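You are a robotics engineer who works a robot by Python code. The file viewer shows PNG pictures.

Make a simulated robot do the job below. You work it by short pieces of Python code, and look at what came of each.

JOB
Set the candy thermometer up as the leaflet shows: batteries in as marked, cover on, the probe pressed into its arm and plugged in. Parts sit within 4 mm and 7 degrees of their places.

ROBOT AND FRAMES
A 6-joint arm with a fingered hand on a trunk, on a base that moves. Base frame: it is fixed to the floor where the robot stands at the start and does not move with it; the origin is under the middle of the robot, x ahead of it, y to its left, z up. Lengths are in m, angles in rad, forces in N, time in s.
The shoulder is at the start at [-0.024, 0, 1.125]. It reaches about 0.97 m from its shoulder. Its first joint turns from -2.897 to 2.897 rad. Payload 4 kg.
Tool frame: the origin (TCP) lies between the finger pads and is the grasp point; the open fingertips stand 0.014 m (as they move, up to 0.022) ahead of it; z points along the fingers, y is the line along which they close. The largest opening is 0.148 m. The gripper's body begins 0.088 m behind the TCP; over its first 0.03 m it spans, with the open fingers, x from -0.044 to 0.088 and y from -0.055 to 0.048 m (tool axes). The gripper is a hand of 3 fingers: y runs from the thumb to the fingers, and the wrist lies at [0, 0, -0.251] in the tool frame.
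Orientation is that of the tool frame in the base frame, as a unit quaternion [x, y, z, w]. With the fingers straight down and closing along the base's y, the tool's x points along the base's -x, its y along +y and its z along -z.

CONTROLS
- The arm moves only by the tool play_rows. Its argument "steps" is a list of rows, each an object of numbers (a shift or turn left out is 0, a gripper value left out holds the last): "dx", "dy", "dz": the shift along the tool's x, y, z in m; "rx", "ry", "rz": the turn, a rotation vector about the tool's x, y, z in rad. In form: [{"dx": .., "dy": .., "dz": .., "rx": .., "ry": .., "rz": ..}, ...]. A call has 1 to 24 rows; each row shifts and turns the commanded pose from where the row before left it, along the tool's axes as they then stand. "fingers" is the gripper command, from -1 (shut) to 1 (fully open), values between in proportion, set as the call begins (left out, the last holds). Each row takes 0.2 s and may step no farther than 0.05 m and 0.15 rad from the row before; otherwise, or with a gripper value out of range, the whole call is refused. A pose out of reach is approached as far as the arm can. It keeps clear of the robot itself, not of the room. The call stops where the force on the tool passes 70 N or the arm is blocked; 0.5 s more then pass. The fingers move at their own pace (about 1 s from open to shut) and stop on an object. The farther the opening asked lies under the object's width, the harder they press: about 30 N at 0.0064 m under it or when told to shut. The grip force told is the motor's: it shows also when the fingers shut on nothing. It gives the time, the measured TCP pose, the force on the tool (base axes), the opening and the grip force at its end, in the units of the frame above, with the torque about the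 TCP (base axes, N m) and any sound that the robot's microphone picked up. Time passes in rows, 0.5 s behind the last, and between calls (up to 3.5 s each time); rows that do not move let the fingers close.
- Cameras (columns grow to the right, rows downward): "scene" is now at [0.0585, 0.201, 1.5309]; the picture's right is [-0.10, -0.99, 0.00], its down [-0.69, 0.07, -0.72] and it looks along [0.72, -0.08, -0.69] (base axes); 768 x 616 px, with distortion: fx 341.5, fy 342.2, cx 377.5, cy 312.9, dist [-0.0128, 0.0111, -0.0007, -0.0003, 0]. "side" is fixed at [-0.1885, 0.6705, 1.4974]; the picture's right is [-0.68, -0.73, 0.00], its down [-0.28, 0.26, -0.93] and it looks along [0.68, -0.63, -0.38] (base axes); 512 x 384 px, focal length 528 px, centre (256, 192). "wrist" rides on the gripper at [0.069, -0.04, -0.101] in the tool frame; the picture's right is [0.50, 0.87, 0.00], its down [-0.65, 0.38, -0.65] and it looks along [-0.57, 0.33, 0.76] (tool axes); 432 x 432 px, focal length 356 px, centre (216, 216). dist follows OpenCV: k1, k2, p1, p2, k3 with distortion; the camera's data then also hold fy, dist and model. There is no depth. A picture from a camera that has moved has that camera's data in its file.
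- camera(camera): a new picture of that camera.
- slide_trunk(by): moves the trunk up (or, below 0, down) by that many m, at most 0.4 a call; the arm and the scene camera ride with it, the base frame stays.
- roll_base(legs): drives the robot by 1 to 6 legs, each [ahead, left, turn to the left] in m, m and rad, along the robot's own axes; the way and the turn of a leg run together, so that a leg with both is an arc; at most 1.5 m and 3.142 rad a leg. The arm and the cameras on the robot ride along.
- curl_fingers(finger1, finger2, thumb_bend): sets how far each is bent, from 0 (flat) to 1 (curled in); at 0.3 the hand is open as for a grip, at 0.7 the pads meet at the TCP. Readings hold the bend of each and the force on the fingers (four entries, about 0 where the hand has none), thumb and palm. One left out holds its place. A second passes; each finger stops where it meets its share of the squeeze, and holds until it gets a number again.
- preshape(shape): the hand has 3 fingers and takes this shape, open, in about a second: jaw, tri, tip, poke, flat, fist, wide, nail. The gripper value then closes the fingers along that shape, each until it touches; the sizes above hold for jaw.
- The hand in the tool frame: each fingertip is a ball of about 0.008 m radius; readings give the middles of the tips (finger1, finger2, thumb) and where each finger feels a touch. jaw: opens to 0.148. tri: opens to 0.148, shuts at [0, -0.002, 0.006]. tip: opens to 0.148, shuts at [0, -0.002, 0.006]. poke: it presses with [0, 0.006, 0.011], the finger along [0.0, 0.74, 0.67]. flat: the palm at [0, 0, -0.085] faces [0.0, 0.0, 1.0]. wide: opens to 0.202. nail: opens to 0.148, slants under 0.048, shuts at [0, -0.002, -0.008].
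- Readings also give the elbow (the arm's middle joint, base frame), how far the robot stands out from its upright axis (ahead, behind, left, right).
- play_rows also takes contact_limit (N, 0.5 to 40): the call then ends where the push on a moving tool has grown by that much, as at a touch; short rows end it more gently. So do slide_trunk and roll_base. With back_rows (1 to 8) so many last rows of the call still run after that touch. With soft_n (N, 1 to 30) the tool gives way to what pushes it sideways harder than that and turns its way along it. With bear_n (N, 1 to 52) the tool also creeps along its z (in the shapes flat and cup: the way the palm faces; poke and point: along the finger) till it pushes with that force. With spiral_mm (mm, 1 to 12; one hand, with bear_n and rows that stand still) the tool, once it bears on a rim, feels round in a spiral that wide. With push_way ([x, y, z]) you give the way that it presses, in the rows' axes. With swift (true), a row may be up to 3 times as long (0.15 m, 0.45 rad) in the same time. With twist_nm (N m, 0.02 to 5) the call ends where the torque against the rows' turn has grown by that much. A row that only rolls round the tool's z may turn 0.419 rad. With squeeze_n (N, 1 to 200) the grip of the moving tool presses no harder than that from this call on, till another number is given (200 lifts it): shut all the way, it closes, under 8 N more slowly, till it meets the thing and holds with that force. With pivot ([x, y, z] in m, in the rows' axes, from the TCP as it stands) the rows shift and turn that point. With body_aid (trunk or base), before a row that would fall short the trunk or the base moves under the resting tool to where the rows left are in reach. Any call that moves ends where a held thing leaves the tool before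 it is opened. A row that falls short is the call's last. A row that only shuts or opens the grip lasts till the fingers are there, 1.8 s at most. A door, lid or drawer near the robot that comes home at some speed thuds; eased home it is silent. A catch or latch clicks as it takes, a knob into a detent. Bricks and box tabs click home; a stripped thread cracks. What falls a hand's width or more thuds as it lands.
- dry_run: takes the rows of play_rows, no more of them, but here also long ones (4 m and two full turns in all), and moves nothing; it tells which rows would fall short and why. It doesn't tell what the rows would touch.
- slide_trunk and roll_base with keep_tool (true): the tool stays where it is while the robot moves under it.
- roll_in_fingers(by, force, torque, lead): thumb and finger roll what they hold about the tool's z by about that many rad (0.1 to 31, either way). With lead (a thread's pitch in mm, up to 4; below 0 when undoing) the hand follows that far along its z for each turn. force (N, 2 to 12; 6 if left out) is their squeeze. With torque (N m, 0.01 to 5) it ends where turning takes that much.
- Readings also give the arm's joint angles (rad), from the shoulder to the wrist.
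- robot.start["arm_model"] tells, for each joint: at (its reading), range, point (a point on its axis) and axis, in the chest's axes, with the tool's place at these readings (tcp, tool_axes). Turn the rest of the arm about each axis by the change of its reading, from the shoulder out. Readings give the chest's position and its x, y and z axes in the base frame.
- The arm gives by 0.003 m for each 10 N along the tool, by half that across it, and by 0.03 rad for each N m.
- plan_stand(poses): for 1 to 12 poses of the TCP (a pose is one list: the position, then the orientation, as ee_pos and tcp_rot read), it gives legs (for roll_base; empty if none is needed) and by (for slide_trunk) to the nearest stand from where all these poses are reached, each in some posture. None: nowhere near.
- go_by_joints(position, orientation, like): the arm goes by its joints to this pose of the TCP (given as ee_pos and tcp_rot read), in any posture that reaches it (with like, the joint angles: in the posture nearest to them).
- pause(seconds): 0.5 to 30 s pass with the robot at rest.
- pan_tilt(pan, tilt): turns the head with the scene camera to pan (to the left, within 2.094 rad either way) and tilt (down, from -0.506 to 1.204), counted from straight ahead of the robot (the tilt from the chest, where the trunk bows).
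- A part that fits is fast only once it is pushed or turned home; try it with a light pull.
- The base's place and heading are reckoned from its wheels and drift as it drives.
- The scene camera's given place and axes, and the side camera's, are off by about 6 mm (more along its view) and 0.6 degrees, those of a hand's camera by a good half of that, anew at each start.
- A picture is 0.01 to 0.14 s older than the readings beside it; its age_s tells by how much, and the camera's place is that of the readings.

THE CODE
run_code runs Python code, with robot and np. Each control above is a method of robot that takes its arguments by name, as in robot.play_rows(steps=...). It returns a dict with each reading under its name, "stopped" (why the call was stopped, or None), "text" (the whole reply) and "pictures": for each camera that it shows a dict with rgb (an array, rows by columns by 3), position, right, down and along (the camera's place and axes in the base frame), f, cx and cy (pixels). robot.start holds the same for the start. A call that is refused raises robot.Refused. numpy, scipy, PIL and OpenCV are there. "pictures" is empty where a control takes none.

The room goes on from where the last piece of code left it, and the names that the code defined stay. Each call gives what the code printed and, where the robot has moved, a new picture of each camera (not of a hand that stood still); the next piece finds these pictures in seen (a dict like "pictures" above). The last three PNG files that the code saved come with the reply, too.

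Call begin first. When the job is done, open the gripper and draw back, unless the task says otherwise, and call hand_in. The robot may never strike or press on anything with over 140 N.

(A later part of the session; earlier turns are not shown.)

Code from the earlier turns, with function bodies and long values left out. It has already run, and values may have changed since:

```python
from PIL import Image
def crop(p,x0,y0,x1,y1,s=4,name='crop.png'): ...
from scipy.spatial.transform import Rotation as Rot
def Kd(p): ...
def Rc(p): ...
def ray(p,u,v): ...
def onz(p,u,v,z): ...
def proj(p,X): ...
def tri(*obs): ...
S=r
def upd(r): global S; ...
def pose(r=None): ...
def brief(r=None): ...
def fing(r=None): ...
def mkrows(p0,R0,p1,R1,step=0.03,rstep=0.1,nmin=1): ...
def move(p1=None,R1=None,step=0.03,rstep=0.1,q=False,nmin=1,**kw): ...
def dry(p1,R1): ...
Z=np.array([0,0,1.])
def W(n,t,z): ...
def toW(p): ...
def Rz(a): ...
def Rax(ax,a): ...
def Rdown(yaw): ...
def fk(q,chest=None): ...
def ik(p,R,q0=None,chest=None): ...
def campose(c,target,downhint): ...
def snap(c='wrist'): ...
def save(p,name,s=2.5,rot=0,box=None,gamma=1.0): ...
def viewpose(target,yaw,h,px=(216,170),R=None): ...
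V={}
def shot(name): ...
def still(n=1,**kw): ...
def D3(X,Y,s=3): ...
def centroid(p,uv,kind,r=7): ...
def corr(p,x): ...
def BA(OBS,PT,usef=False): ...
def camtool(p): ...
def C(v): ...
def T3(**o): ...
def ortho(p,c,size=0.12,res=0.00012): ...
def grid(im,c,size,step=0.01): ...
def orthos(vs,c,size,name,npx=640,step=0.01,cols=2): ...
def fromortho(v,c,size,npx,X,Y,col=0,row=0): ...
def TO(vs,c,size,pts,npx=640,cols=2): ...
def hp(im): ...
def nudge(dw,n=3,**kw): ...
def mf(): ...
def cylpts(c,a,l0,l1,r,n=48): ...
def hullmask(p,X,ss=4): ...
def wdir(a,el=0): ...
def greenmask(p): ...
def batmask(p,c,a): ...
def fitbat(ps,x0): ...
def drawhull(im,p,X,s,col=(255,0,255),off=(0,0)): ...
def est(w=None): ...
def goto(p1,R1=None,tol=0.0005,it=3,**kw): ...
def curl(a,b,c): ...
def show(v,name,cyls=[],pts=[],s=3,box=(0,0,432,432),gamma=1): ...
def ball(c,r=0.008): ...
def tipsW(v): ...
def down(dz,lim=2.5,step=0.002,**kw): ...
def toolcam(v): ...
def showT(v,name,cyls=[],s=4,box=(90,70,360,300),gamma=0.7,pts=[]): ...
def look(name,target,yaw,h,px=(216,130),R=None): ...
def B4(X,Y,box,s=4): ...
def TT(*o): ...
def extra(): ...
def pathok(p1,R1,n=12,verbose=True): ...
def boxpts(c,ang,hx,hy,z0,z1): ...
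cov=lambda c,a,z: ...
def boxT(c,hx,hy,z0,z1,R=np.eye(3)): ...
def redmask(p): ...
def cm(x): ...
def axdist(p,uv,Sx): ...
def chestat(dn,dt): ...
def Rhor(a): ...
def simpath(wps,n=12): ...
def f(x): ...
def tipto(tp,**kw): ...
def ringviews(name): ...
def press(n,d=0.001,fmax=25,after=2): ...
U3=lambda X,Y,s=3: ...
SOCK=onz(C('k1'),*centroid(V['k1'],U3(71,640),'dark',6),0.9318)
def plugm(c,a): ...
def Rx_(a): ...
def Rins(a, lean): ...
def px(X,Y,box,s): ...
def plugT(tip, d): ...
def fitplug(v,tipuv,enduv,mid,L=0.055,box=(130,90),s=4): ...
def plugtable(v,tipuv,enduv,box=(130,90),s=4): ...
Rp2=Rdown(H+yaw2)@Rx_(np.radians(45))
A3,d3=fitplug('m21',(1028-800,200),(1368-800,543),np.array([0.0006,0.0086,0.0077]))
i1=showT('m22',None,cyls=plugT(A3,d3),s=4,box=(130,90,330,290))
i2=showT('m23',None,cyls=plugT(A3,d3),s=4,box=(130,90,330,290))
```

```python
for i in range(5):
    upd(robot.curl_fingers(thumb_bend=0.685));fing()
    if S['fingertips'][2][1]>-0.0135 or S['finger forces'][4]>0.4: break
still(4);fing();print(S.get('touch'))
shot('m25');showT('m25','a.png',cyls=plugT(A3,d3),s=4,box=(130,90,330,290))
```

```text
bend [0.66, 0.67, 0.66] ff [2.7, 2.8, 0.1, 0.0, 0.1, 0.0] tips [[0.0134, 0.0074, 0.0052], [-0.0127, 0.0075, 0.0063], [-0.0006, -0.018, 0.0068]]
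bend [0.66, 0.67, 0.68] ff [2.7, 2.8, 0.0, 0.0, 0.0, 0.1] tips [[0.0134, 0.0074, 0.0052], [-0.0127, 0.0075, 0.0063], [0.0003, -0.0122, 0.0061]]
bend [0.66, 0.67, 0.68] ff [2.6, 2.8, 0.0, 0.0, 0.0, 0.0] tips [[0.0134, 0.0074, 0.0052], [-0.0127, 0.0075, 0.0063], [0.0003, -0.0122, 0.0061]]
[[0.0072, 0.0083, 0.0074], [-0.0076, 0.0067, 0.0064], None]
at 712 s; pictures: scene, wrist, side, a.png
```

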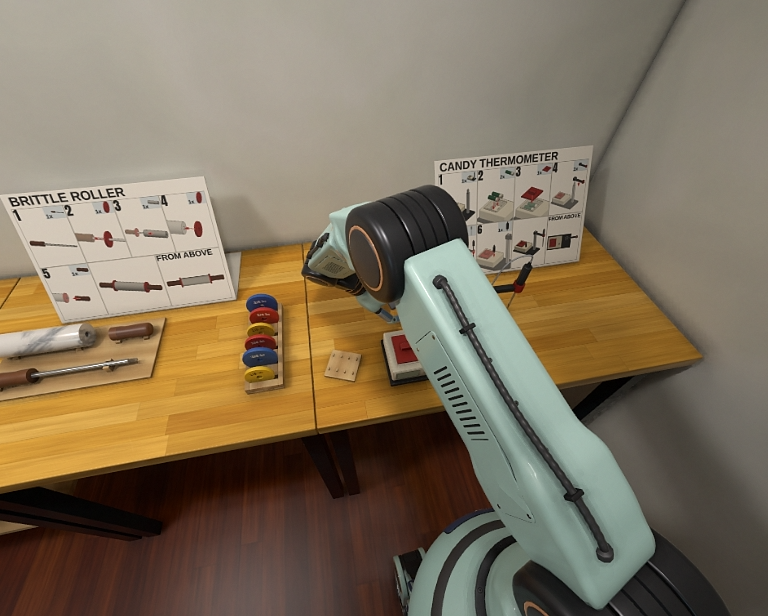

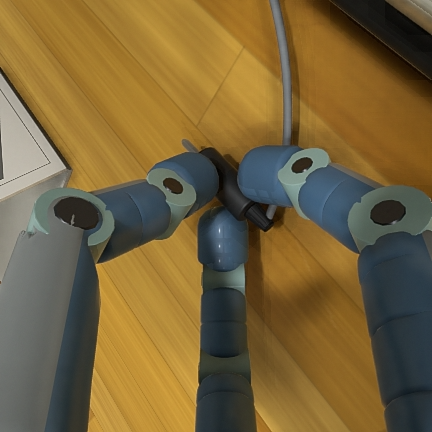

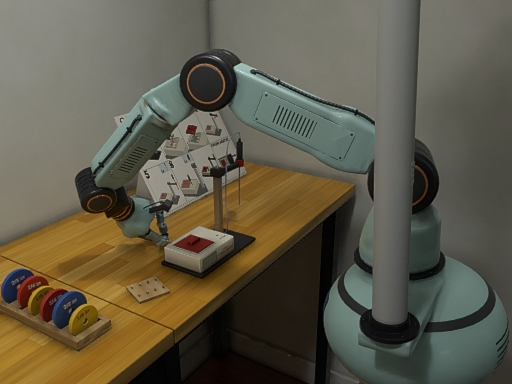

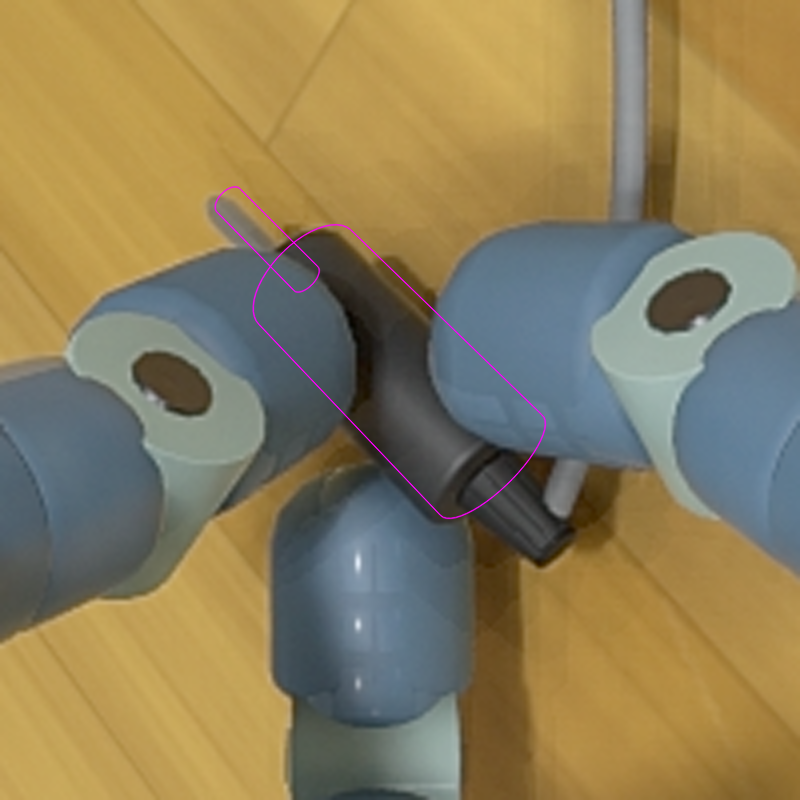

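```python
F20,a20=plugtable('m20',(213,198),(562,542))
p20,R20=camtool(V['m20'])
print('m20 in tool',(R20.T@(F20+0.014*a20-p20)*1000).round(1),(R20.T@a20).round(3))
A20,d20=fitplug('m20',(213,198),(562,542),np.array([0.0005,0.0082,0.0076]))
A4,d4=fitplug('m25',(215,203),(555,548),np.array([-0.0001,0.0076,0.0068]))
def Rplug(d,lean):
    # tool orientation with plug axis d (tool) straight down and wrist leaning toward W-angle lean
    e1=d/np.linalg.norm(d);e2=np.array([0,0,-1.])+e1*e1[2];e2/=np.linalg.norm(e2)
    Mt=np.array([e1,e2,np.cross(e1,e2)]).T;w2=wdir(lean);Mw=np.array([-Z,w2,np.cross(-Z,w2)]).T
    return Mw@Mt.T
Ri=Rplug(d4,np.radians(108))
print([toW(Ri[:,i]).round(2) for i in range(3)])
Rm=Rp2@Rot.from_rotvec([0,0,np.radians(85)]).as_matrix()
P1=W(0.80,-0.17,0.95)
simpath([(P1,Rp2),(P1,Rm),(P1,Ri),(W(0.78,-0.17,0.99),Ri),(W(0.67,-0.21,0.99),Ri),(SOCK+[0,0,-0.014]-Ri@A4,Ri)])
pf=SOCK+[0,0,-0.014]-Ri@A4
print('final TCP',toW(pf),'cam',toW(pf+Ri@np.array([0.069,-0.04,-0.101])),'thumb',toW(pf+Ri@np.array([0,-0.012,0.006])),'knuckle',toW(pf+Ri@np.array([0,-0.048,-0.03])),'f1 knuckle',toW(pf+Ri@np.array([0.042,0.024,-0.03])))
```

```text
[ 0.8041 -0.2156  0.888 ] [ 0.801  -0.1611  0.888 ] 0.05456836464677247 -86.77931252076154
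m20 in tool [ -2.5 -19.1  34.8] [-0.072 -0.704  0.706]
tip [ -2.8 -18.8  35.3] d [-0.079 -0.694  0.715] res [-0.   0.2  0.1  0.1] pinch from tip 38.8 ang from z 44.3
tip [ -3.3 -18.3  35.4] d [-0.084 -0.671  0.737] res [-0.  -0.1 -0.  -0. ] pinch from tip 38.7 ang from z 42.5
[array([0.97, 0.22, 0.08]), array([ 0.11, -0.73,  0.67]), array([ 0.21, -0.64, -0.74])]
worst 0.0 maxdq 0.01 min|q6| 1.21 q [-0.35  0.91  0.    1.38 -0.8   1.25 -0.76] elbow [ 0.55 -0.09  1.35] wrist [0.8  0.01 1.13]
worst 0.0 maxdq 0.12 min|q6| 1.25 q [-0.35  0.91  0.    1.38 -0.8   1.25  0.73] elbow [ 0.55 -0.09  1.35] wrist [0.8  0.01 1.13]
worst 0.0 maxdq 0.16 min|q6| 0.98 q [-0.36  0.78  0.    1.65 -0.99  0.98  2.45] elbow [ 0.53 -0.1   1.39] wrist [ 0.75 -0.01  1.13]
worst 0.0 maxdq 0.01 min|q6| 0.98 q [-0.37  0.67  0.    1.73 -0.96  1.01  2.43] elbow [ 0.5  -0.1   1.42] wrist [ 0.73 -0.01  1.17]
worst 0.0 maxdq 0.04 min|q6| 0.89 q [-0.38  0.47  0.    2.15 -1.1   0.89  2.68] elbow [ 0.45 -0.12  1.47] wrist [ 0.62 -0.05  1.17]
worst 0.0 maxdq 0.01 min|q6| 0.86 q [-0.41  0.54  0.    2.2  -1.17  0.86  2.82] elbow [ 0.46 -0.11  1.45] wrist [ 0.6  -0.04  1.14]
final TCP [ 0.6507 -0.2034  0.9564] cam [ 0.6923 -0.094   1.0098] thumb [ 0.6506 -0.1985  0.9439] knuckle [ 0.6392 -0.1489  0.9463] f1 knuckle [ 0.6878 -0.1925  0.9982]
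at 712 s; pictures: none, as the robot has not moved
```

```python
dP=(d4+d20+R20.T@a20)/3;dP=(d4*2+dP)/3;dP/=np.linalg.norm(dP);AP=A4.copy()
Ri=Rplug(dP,np.radians(105))
move(P1,Rp2,q=True,step=0.008);print(S['stopped']);fing()
move(P1,Rm,q=True,rstep=0.07);print(S['stopped']);fing()
if S['finger forces'][0]>1:
    move(P1,Ri,q=True,rstep=0.07);print(S['stopped']);still(2);fing()
shot('m26');showT('m26','a.png',cyls=plugT(AP,dP),s=4,box=(130,90,330,290));brief()
```

```text
None
bend [0.66, 0.67, 0.68] ff [2.7, 2.7, 0.0, 0.0, 0.0, 0.1] tips [[0.0134, 0.0074, 0.0052], [-0.0127, 0.0075, 0.0063], [0.0003, -0.0122, 0.0061]]
None
bend [0.66, 0.67, 0.68] ff [2.8, 2.7, 0.0, 0.1, 0.0, 0.0] tips [[0.0134, 0.0074, 0.0052], [-0.0127, 0.0075, 0.0063], [0.0003, -0.0122, 0.0061]]
None
bend [0.66, 0.67, 0.68] ff [2.7, 2.7, 0.0, 0.1, 0.1, 0.0] tips [[0.0134, 0.0074, 0.0052], [-0.0127, 0.0075, 0.0063], [0.0003, -0.0122, 0.0061]]
t 723.1 p [0.8148 0.0501 0.9494] z [ 0.35  -0.586 -0.731] y [ 0.263 -0.687  0.677] F [0.3, 0.2, 0.0] M [0.0, 0.01, 0.0] w 0.0077 g 2.3 stop None q [-0.361, 0.794, 0.0, 1.62, -0.962, 1.018, 2.471]
    mean force: [-0.09, 0.06, -0.07] | touch: [[0.0069, 0.0072, 0.0065], [-0.0056, 0.0072, 0.0079], -] | joints allow a turn about the tool's z of: [0.524, -5.411]
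at 723 s; pictures: scene, wrist, side, a.png
```

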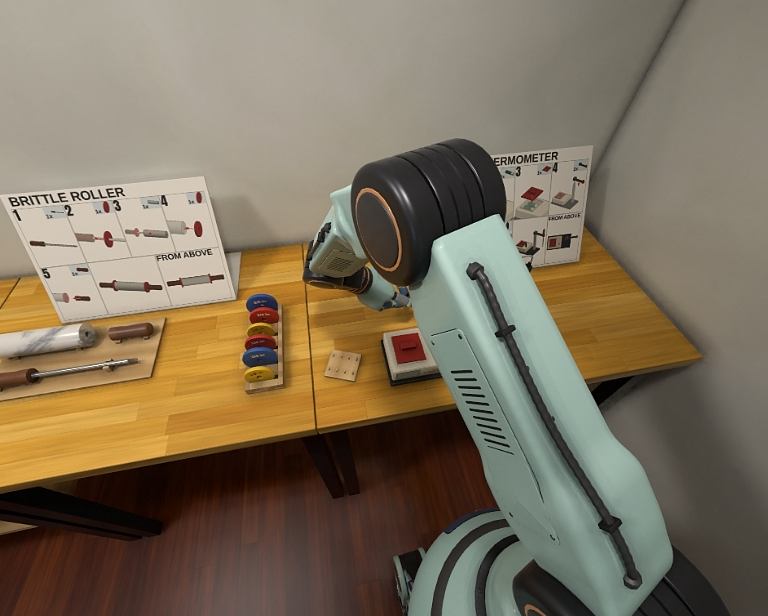

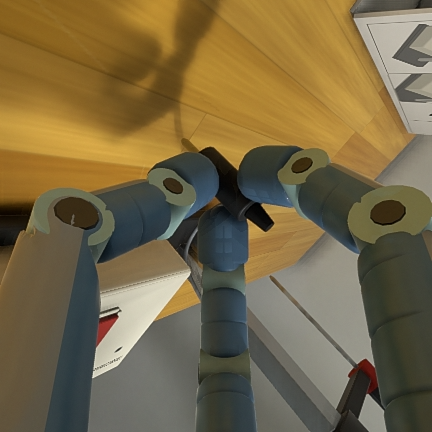

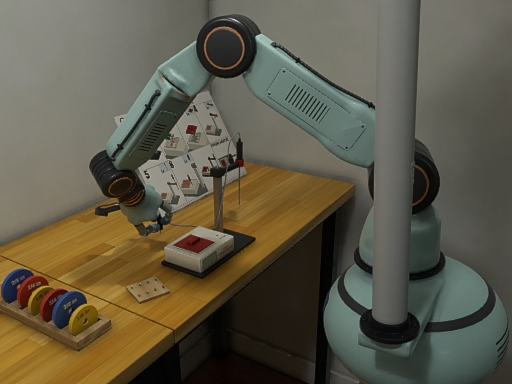

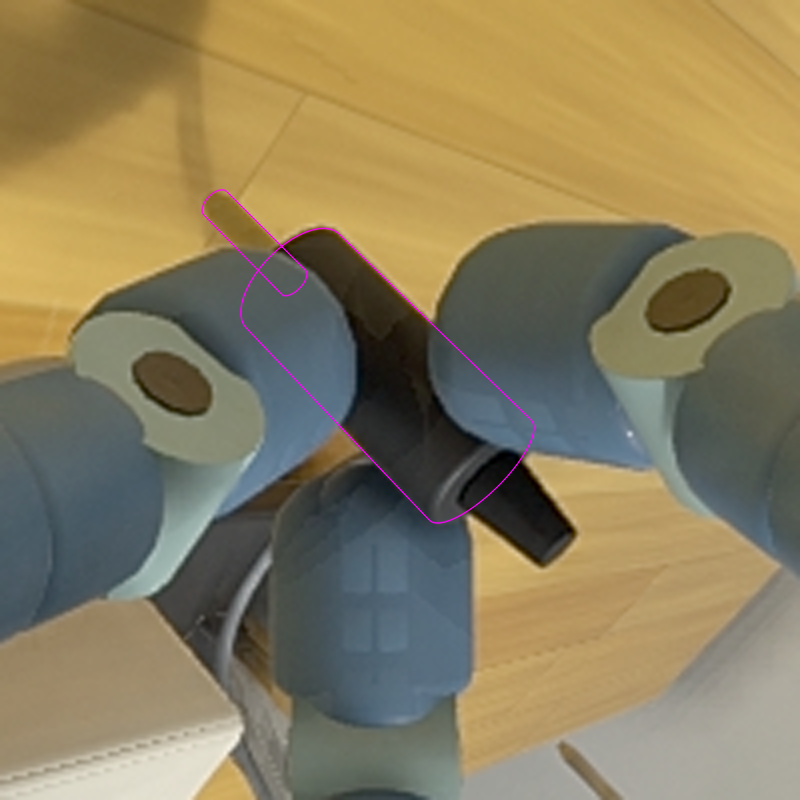

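```python
def tipto(X,**kw): goto(np.array(X)-Ri@AP,Ri,**kw)
move(W(0.80,-0.185,0.99),Ri,q=True,step=0.01);print(S['stopped'])
move(W(0.69,-0.21,0.952)-Ri@AP,Ri,q=True,step=0.012);print(S['stopped']);still(2);shot('s1')
tipto(SOCK+W(0.0,0.0,0.012),step=0.01);shot('s2');fing()
i1=show('s1',None,pts=[SOCK],s=4,box=(90,50,290,250));i2=show('s2',None,pts=[SOCK],s=4,box=(90,50,290,250))
Image.fromarray(np.hstack([i1,i2])).save('a.png')
```

```text
None
None
at [ 0.6517 -0.2017  0.9823] err mm [-0.5 -1.3  0.1] rot 0.0108 F [-0.3, 0.5, -0.3]
bend [0.66, 0.67, 0.68] ff [2.7, 2.7, 0.0, 0.1, 0.0, 0.0] tips [[0.0134, 0.0074, 0.0052], [-0.0127, 0.0075, 0.0063], [0.0003, -0.0122, 0.0061]]
at 730 s; pictures: scene, wrist, side, a.png
```

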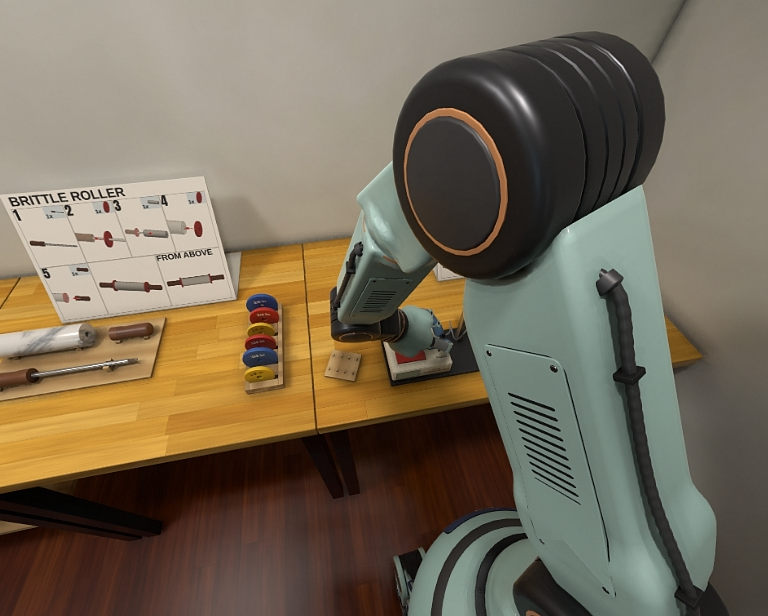

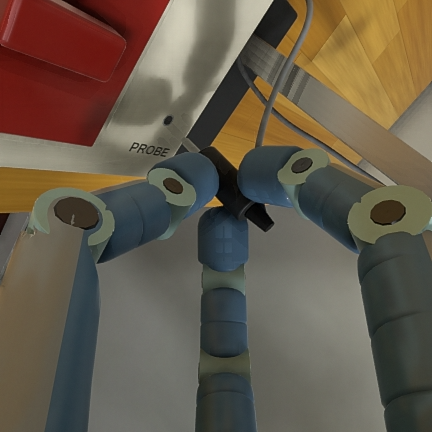

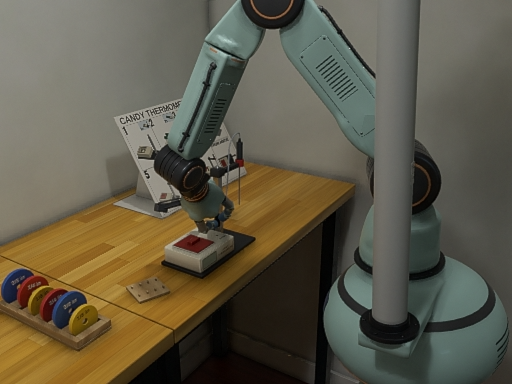

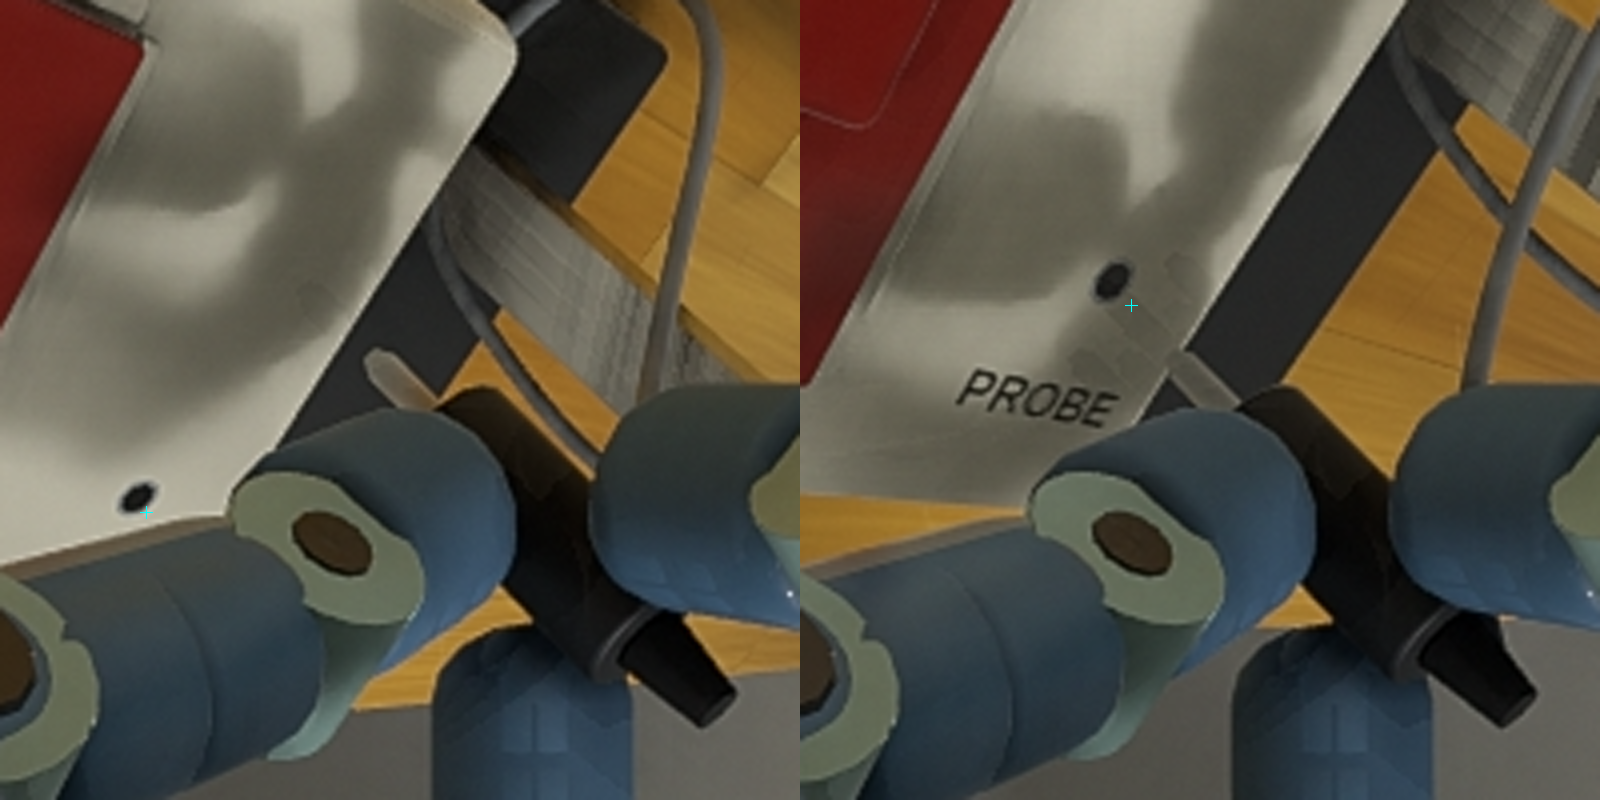

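```python
h1=px(138,497,(90,50),4);h2=px(1113-800,281,(90,50),4)
print(TT(('s1',h1),('s2',h2)))
for v,h in (('s1',h1),('s2',h2)): print(toW(onz(C(v),*h,0.9318)),toW(onz(C(v),*h,0.930)))
tipto(SOCK+W(0.012,0.002,0.005),step=0.005);shot('s3')
for i in range(10):
    nudge([0,0,-0.001],3);p,R=est();f=mf();print(i,toW(p+R@AP),f,S['finger forces'][:2],S['fingertips'][:2])
    shot('t%d'%i)
    if f[2]>0.7: break
i1=show('t%d'%max(i-2,0),None,s=8,box=(130,85,230,185));i2=show('t%d'%i,None,s=8,box=(130,85,230,185))
Image.fromarray(np.hstack([i1,i2])).save('a.png');it_=i
```

```text
(array([ 0.6535, -0.2132,  0.9287]), [0.0006, 0.0006])
[ 0.6553 -0.2107  0.9318] [ 0.654  -0.2127  0.93  ]
[ 0.6551 -0.2085  0.9318] [ 0.6543 -0.2107  0.93  ]
at [ 0.6641 -0.199   0.9767] err mm [-0.9 -2.  -1.4] rot 0.0051 F [-0.1, -0.6, 0.7]
0 [ 0.6657 -0.2104  0.9369] [ 0.02 -0.06 -0.27] [2.7, 2.7] [[0.0134, 0.0074, 0.0052], [-0.0127, 0.0075, 0.0063]]
1 [ 0.6657 -0.2104  0.9369] [-0.02 -0.15 -0.29] [2.7, 2.7] [[0.0134, 0.0074, 0.0052], [-0.0127, 0.0075, 0.0063]]
2 [ 0.6657 -0.2099  0.9356] [ 0.33 -0.37  0.12] [2.6, 2.6] [[0.0134, 0.0074, 0.0052], [-0.0127, 0.0075, 0.0063]]
3 [ 0.6656 -0.2109  0.9348] [0.19 0.02 0.06] [2.7, 2.7] [[0.0134, 0.0074, 0.0052], [-0.0127, 0.0075, 0.0063]]
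4 [ 0.6655 -0.2107  0.9333] [-0.09  0.5  -0.34] [2.7, 2.7] [[0.0134, 0.0074, 0.0052], [-0.0127, 0.0075, 0.0063]]
5 [ 0.6658 -0.2106  0.933 ] [ 0.03 -0.39 -0.11] [2.7, 2.7] [[0.0134, 0.0074, 0.0052], [-0.0127, 0.0075, 0.0063]]
6 [ 0.6657 -0.2104  0.9308] [-0.02 -0.1   1.18] [2.9, 3.0] [[0.0134, 0.0074, 0.0052], [-0.0127, 0.0075, 0.0063]]
at 738 s; pictures: scene, wrist, side, a.png
```

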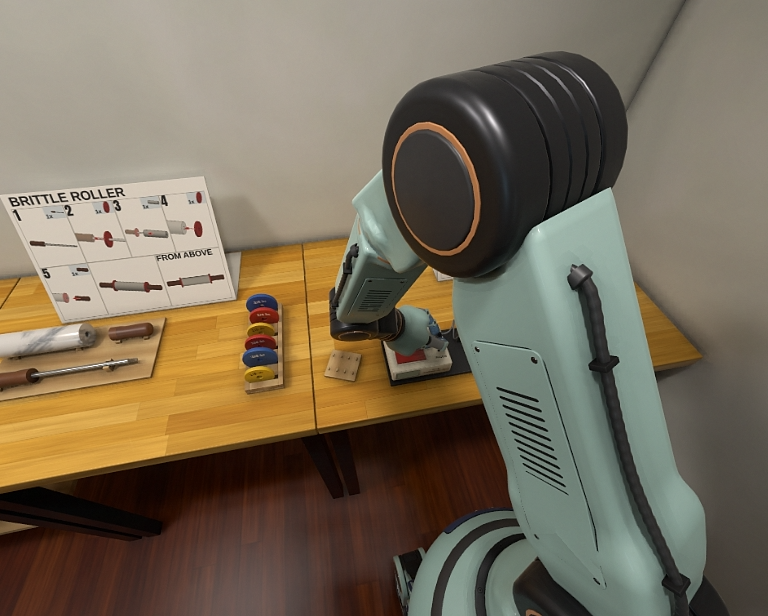

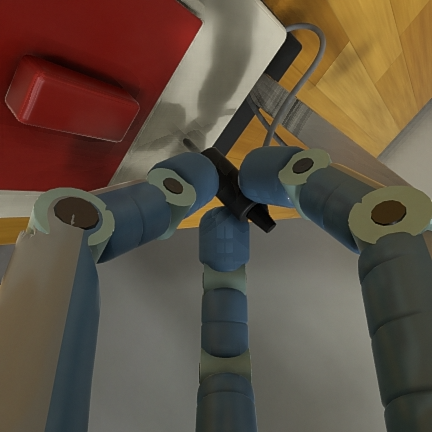

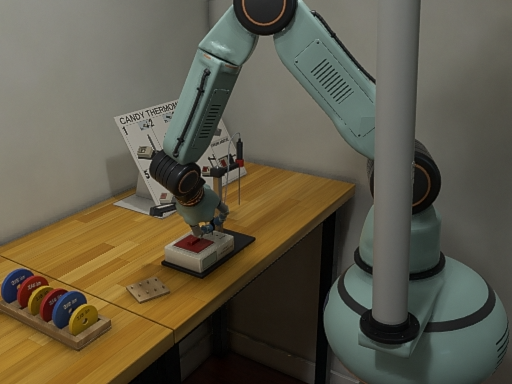

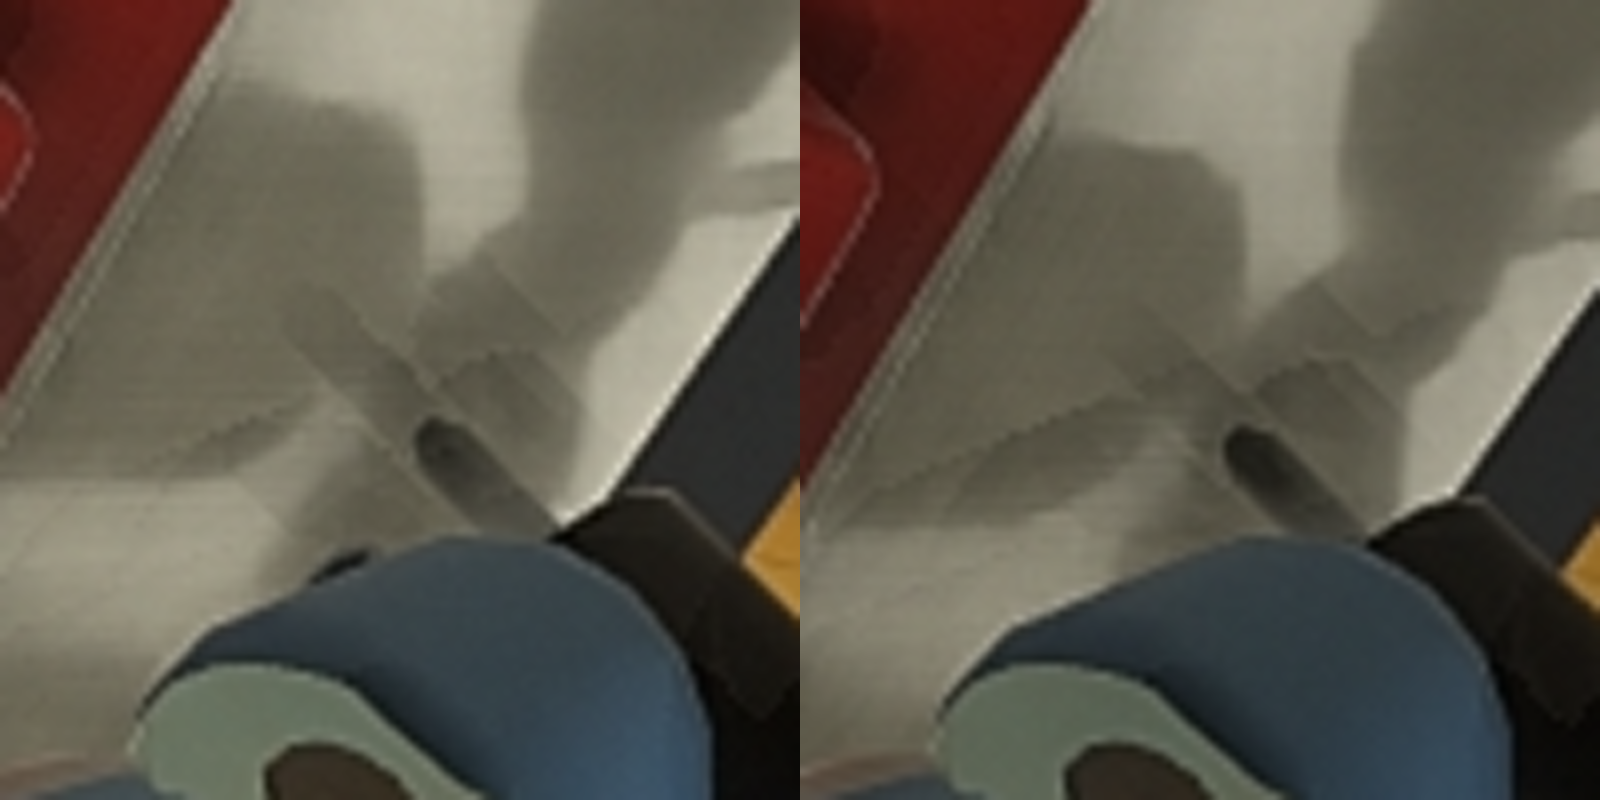

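```python
nudge([0,0,0.004],3)
SK=W(0.6551,-0.2092,0.9318)
tipto(SK+[0,0,0.003],step=0.005);shot('s4');fing()
def tipview(v,name,zt=0.9318,box=(140,95,220,175),s=10):
    p,R=camtool(V[v]);T=p+R@AP;pe,Re=est(V[v]);h=(pe+Re@AP)[2]-zt
    return show(v,name,pts=[T,T-[0,0,h]],s=s,box=box),h
im,h=tipview('s4','a.png');print('height',h)
```

```text
at [ 0.652  -0.1994  0.9743] err mm [ 1.4  0.6 -1. ] rot 0.0085 F [0.1, -0.3, -0.8]
bend [0.66, 0.66, 0.68] ff [2.8, 2.8, 0.1, 0.0, 0.0, 0.0] tips [[0.0134, 0.0074, 0.0052], [-0.0127, 0.0075, 0.0063], [0.0003, -0.0122, 0.0061]]
height 0.00408907307685058
at 741 s; pictures: scene, wrist, side, a.png
```

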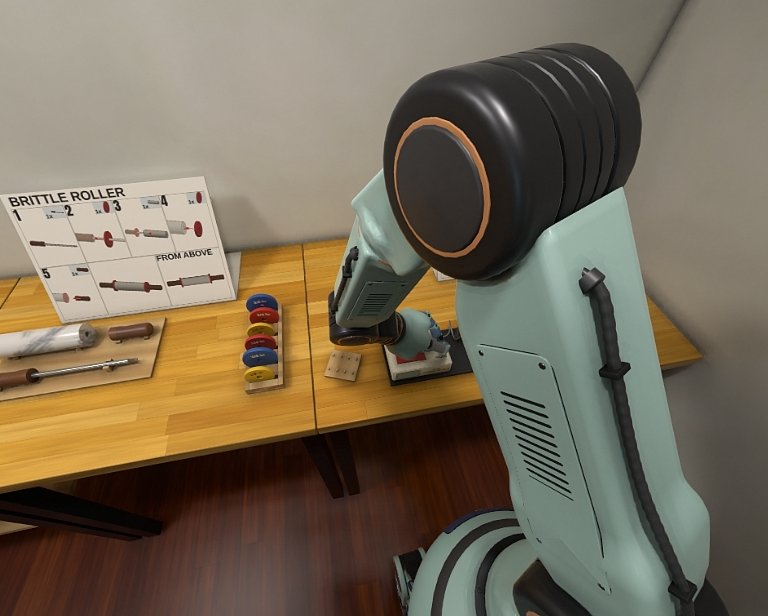

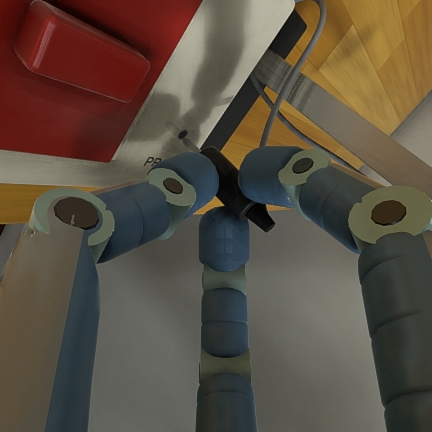

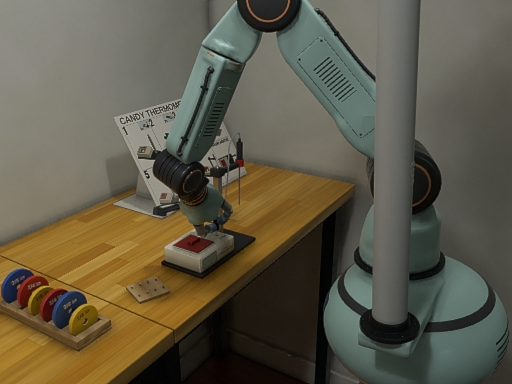

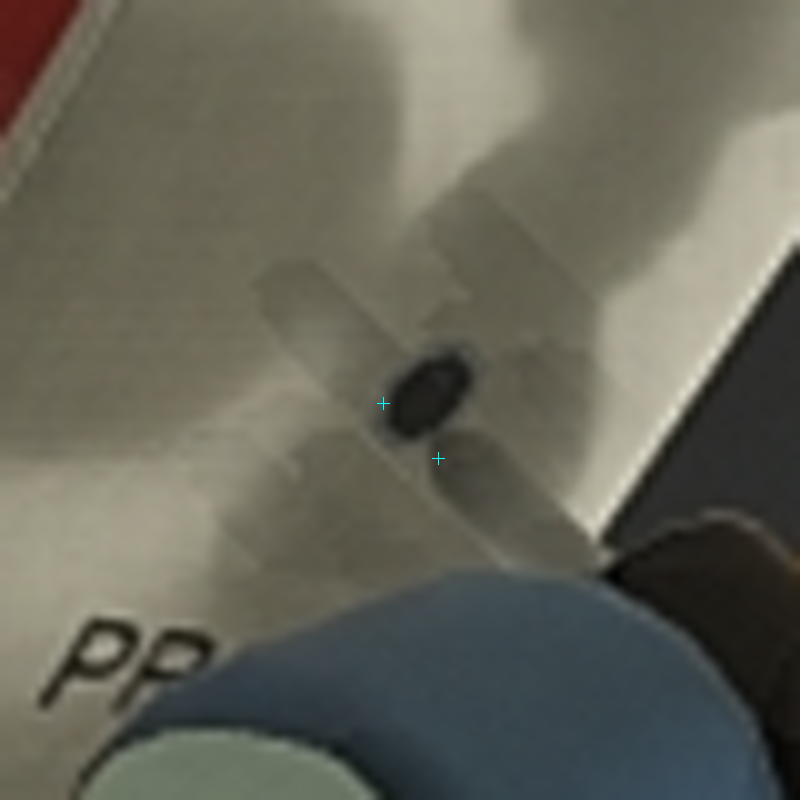

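```python
bx=(140,95)
pc=toolcam('s4');o,r=ray(pc,*px(450,448,bx,10));AP=o+r*((AP-o)@r)/(r@r);print(AP)
c=C('s4');p,R=camtool(V['s4']);T=p+R@AP
zt=T[2]-h
hole=onz(c,*px(428,394,bx,10),zt);dxy=hole-T;dxy[2]=0;print(toW(dxy)*1000)
nudge(dxy+[0,0,-0.0015],4);shot('s5')
im,h=tipview('s5','a.png');print('height',h,mf())
```

```text
[-0.0027 -0.018   0.0356]
[ 0.3454 -2.1028  0.    ]
height 0.0021874727185674514 [ 0.03  0.04 -0.43]
at 742 s; pictures: scene, wrist, side, a.png
```

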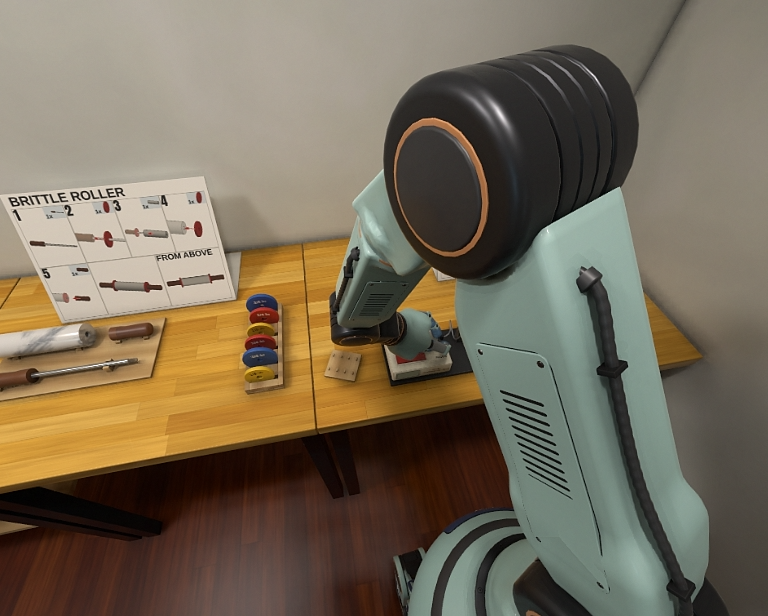

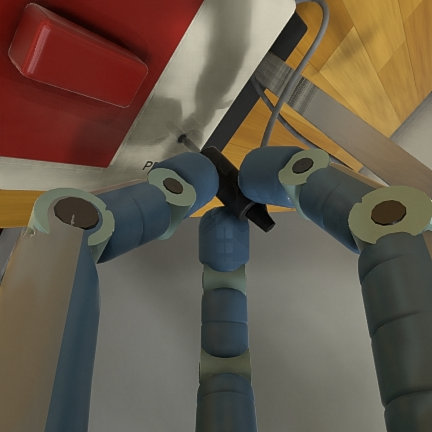

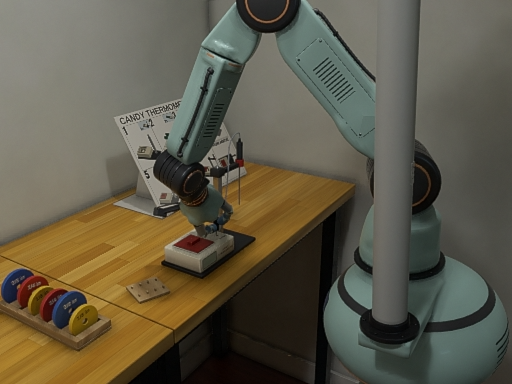

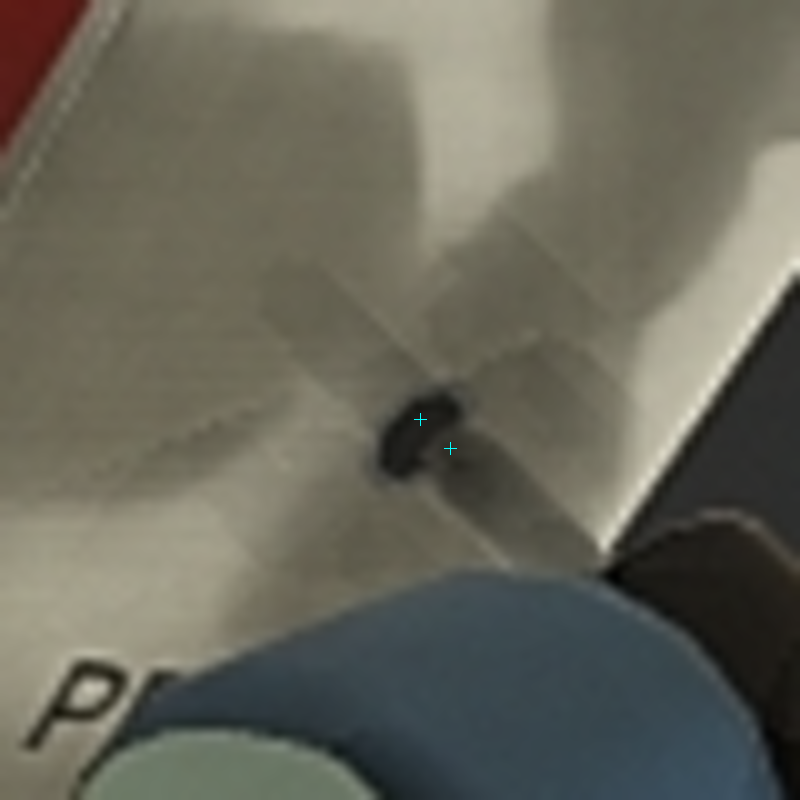

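```python
c=C('s5');p,R=camtool(V['s5']);T=p+R@AP
hole=onz(c,*px(421,434,bx,10),T[2]-h);dxy=hole-T;dxy[2]=0;print(toW(dxy)*1000)
nudge(dxy*0.8+[0,0,-0.001],3);shot('u0')
for i in range(1,8):
    nudge([0,0,-0.001],3);p,R=est();f=mf();print(i,toW(p+R@AP),f,S['finger forces'][:2],extra())
    shot('u%d'%i)
    if np.linalg.norm(f)>1.5: break
i1=show('u1',None,s=10,box=(140,95,220,175));i2=show('u%d'%i,None,s=10,box=(140,95,220,175))
Image.fromarray(np.hstack([i1,i2])).save('a.png')
```

```text
[-0.7194 -0.6522  0.    ]
1 [ 0.6548 -0.2124  0.9318] [ 0.08  0.31 -0.27] [2.9, 2.8] []
2 [ 0.6553 -0.2134  0.9316] [-0.08  0.01 -0.35] [2.8, 2.8] []
3 [ 0.6564 -0.2119  0.9298] [-0.07  0.    0.04] [2.8, 2.8] []
4 [ 0.6549 -0.2119  0.929 ] [ 0.11 -0.01 -0.36] [2.7, 2.8] []
5 [ 0.6552 -0.2121  0.9288] [-0.35  0.2   0.61] [2.7, 2.8] []
6 [ 0.6554 -0.2122  0.9276] [-0.07 -0.02  1.26] [2.8, 2.9] []
7 [ 0.6553 -0.212   0.9279] [0.15 0.2  1.74] [2.9, 2.9] []
at 749 s; pictures: scene, wrist, side, a.png
```

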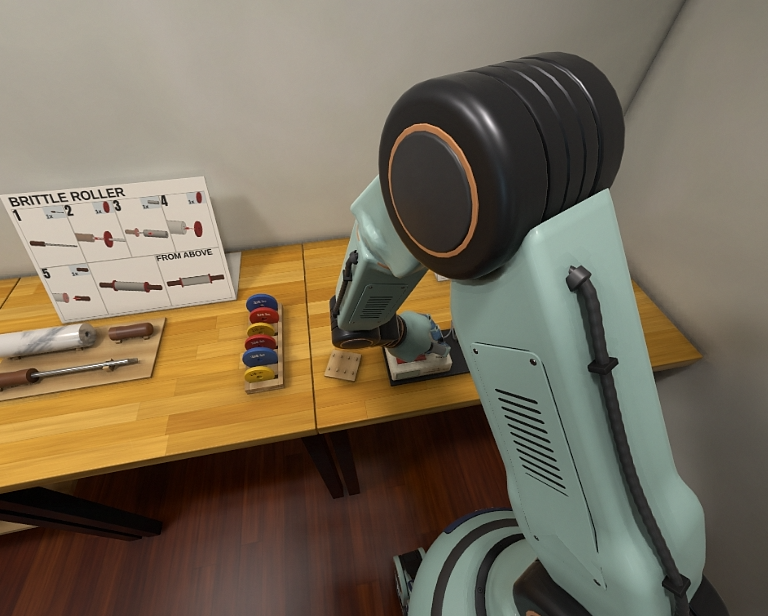

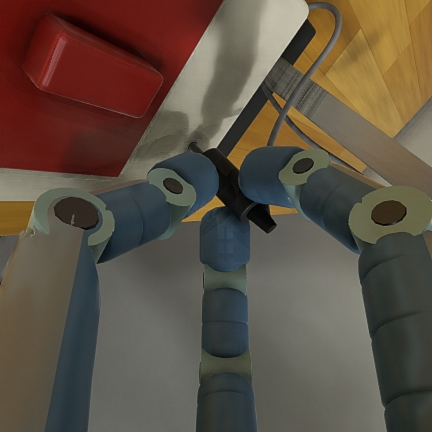

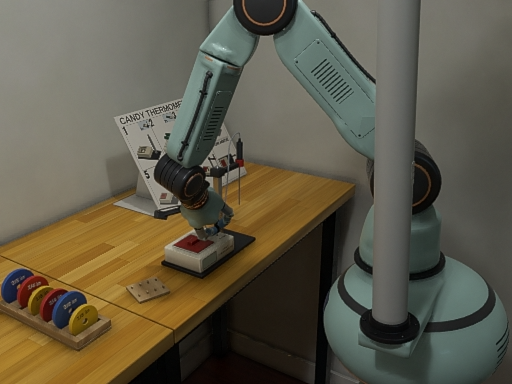

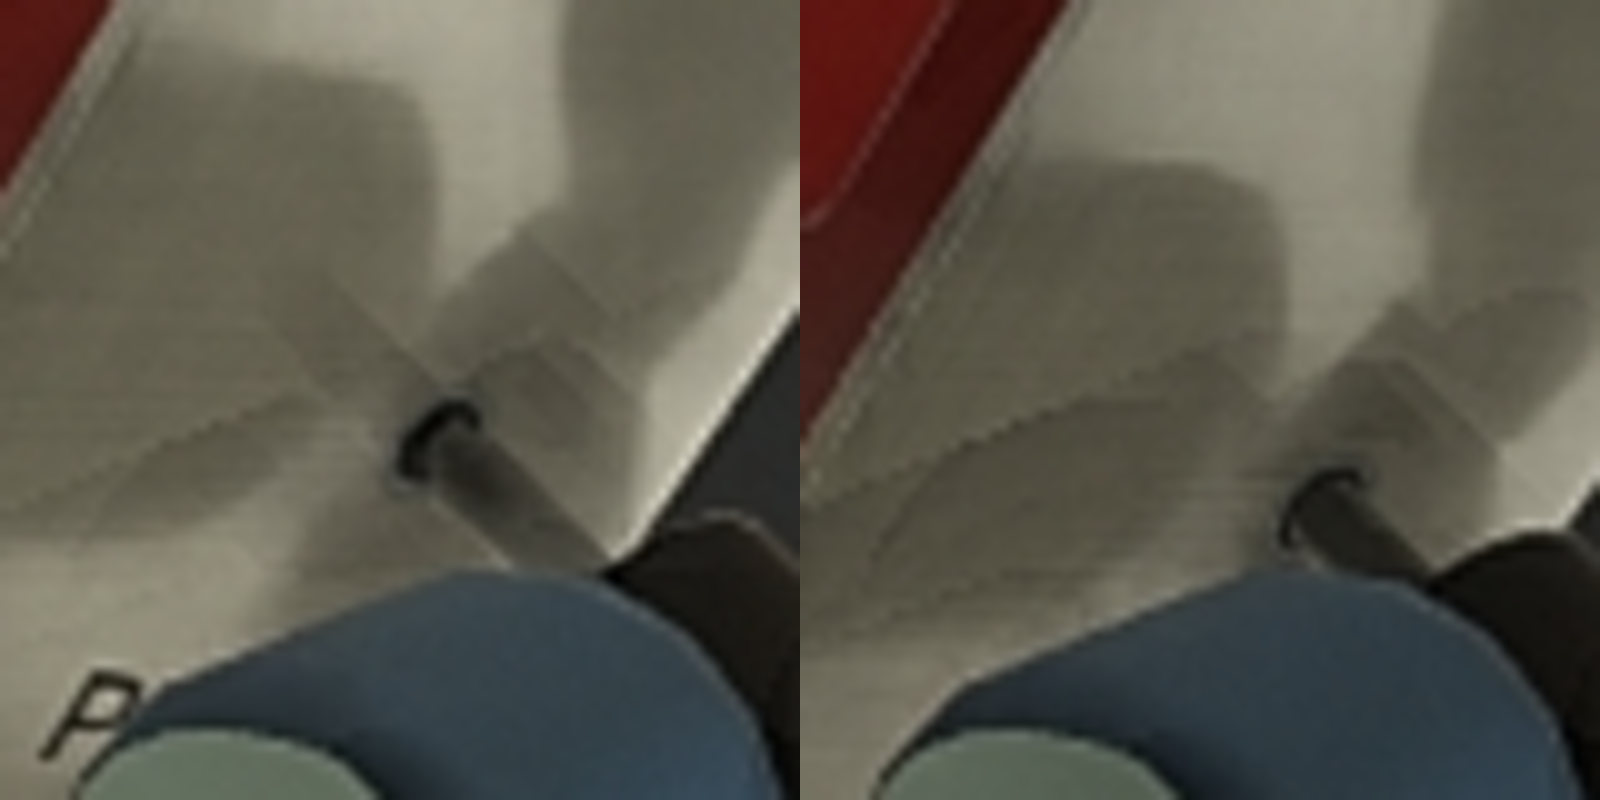

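```python
for i in range(8,13):
    nudge([0,0,-0.001],3);p,R=est();f=mf();print(i,toW(p+R@AP),toW(f).round(2),S['finger forces'][:2],S['finger forces'][4],S['fingertips'][:2],S.get('touch'),extra(),S['stopped'])
    shot('u%d'%i)
    if np.linalg.norm(f)>4.5 or min(S['finger forces'][:2])<1.8 or S['stopped']: break
i1=show('u7',None,s=6,box=(160,115,295,250),gamma=0.6);i2=show('u%d'%i,None,s=6,box=(160,115,295,250),gamma=0.6)
Image.fromarray(np.hstack([i1,i2])).save('a.png')
```

```text
8 [ 0.6549 -0.2114  0.9259] [-0.37 -0.23  2.57] [3.0, 3.1] 0.0 [[0.0134, 0.0074, 0.0052], [-0.0114, 0.0086, 0.0058]] [[0.0068, 0.0095, 0.0066], [-0.0064, 0.0084, 0.0075], None] [] None
9 [ 0.6552 -0.2118  0.9261] [-0.11 -0.09  2.74] [2.9, 3.2] 0.0 [[0.0134, 0.0074, 0.0052], [-0.0114, 0.0086, 0.0058]] [[0.0073, 0.0095, 0.0071], [-0.0061, 0.0081, 0.0074], None] [] None
10 [ 0.6549 -0.2121  0.9238] [0.09 0.13 0.07] [1.5, 1.3] 0.1 [[0.0108, 0.0066, 0.005], [-0.011, 0.0069, 0.005]] [[0.0066, 0.0095, 0.0119], [-0.0058, 0.0097, 0.0128], None] [] None
at 752 s; pictures: scene, wrist, side, a.png
```

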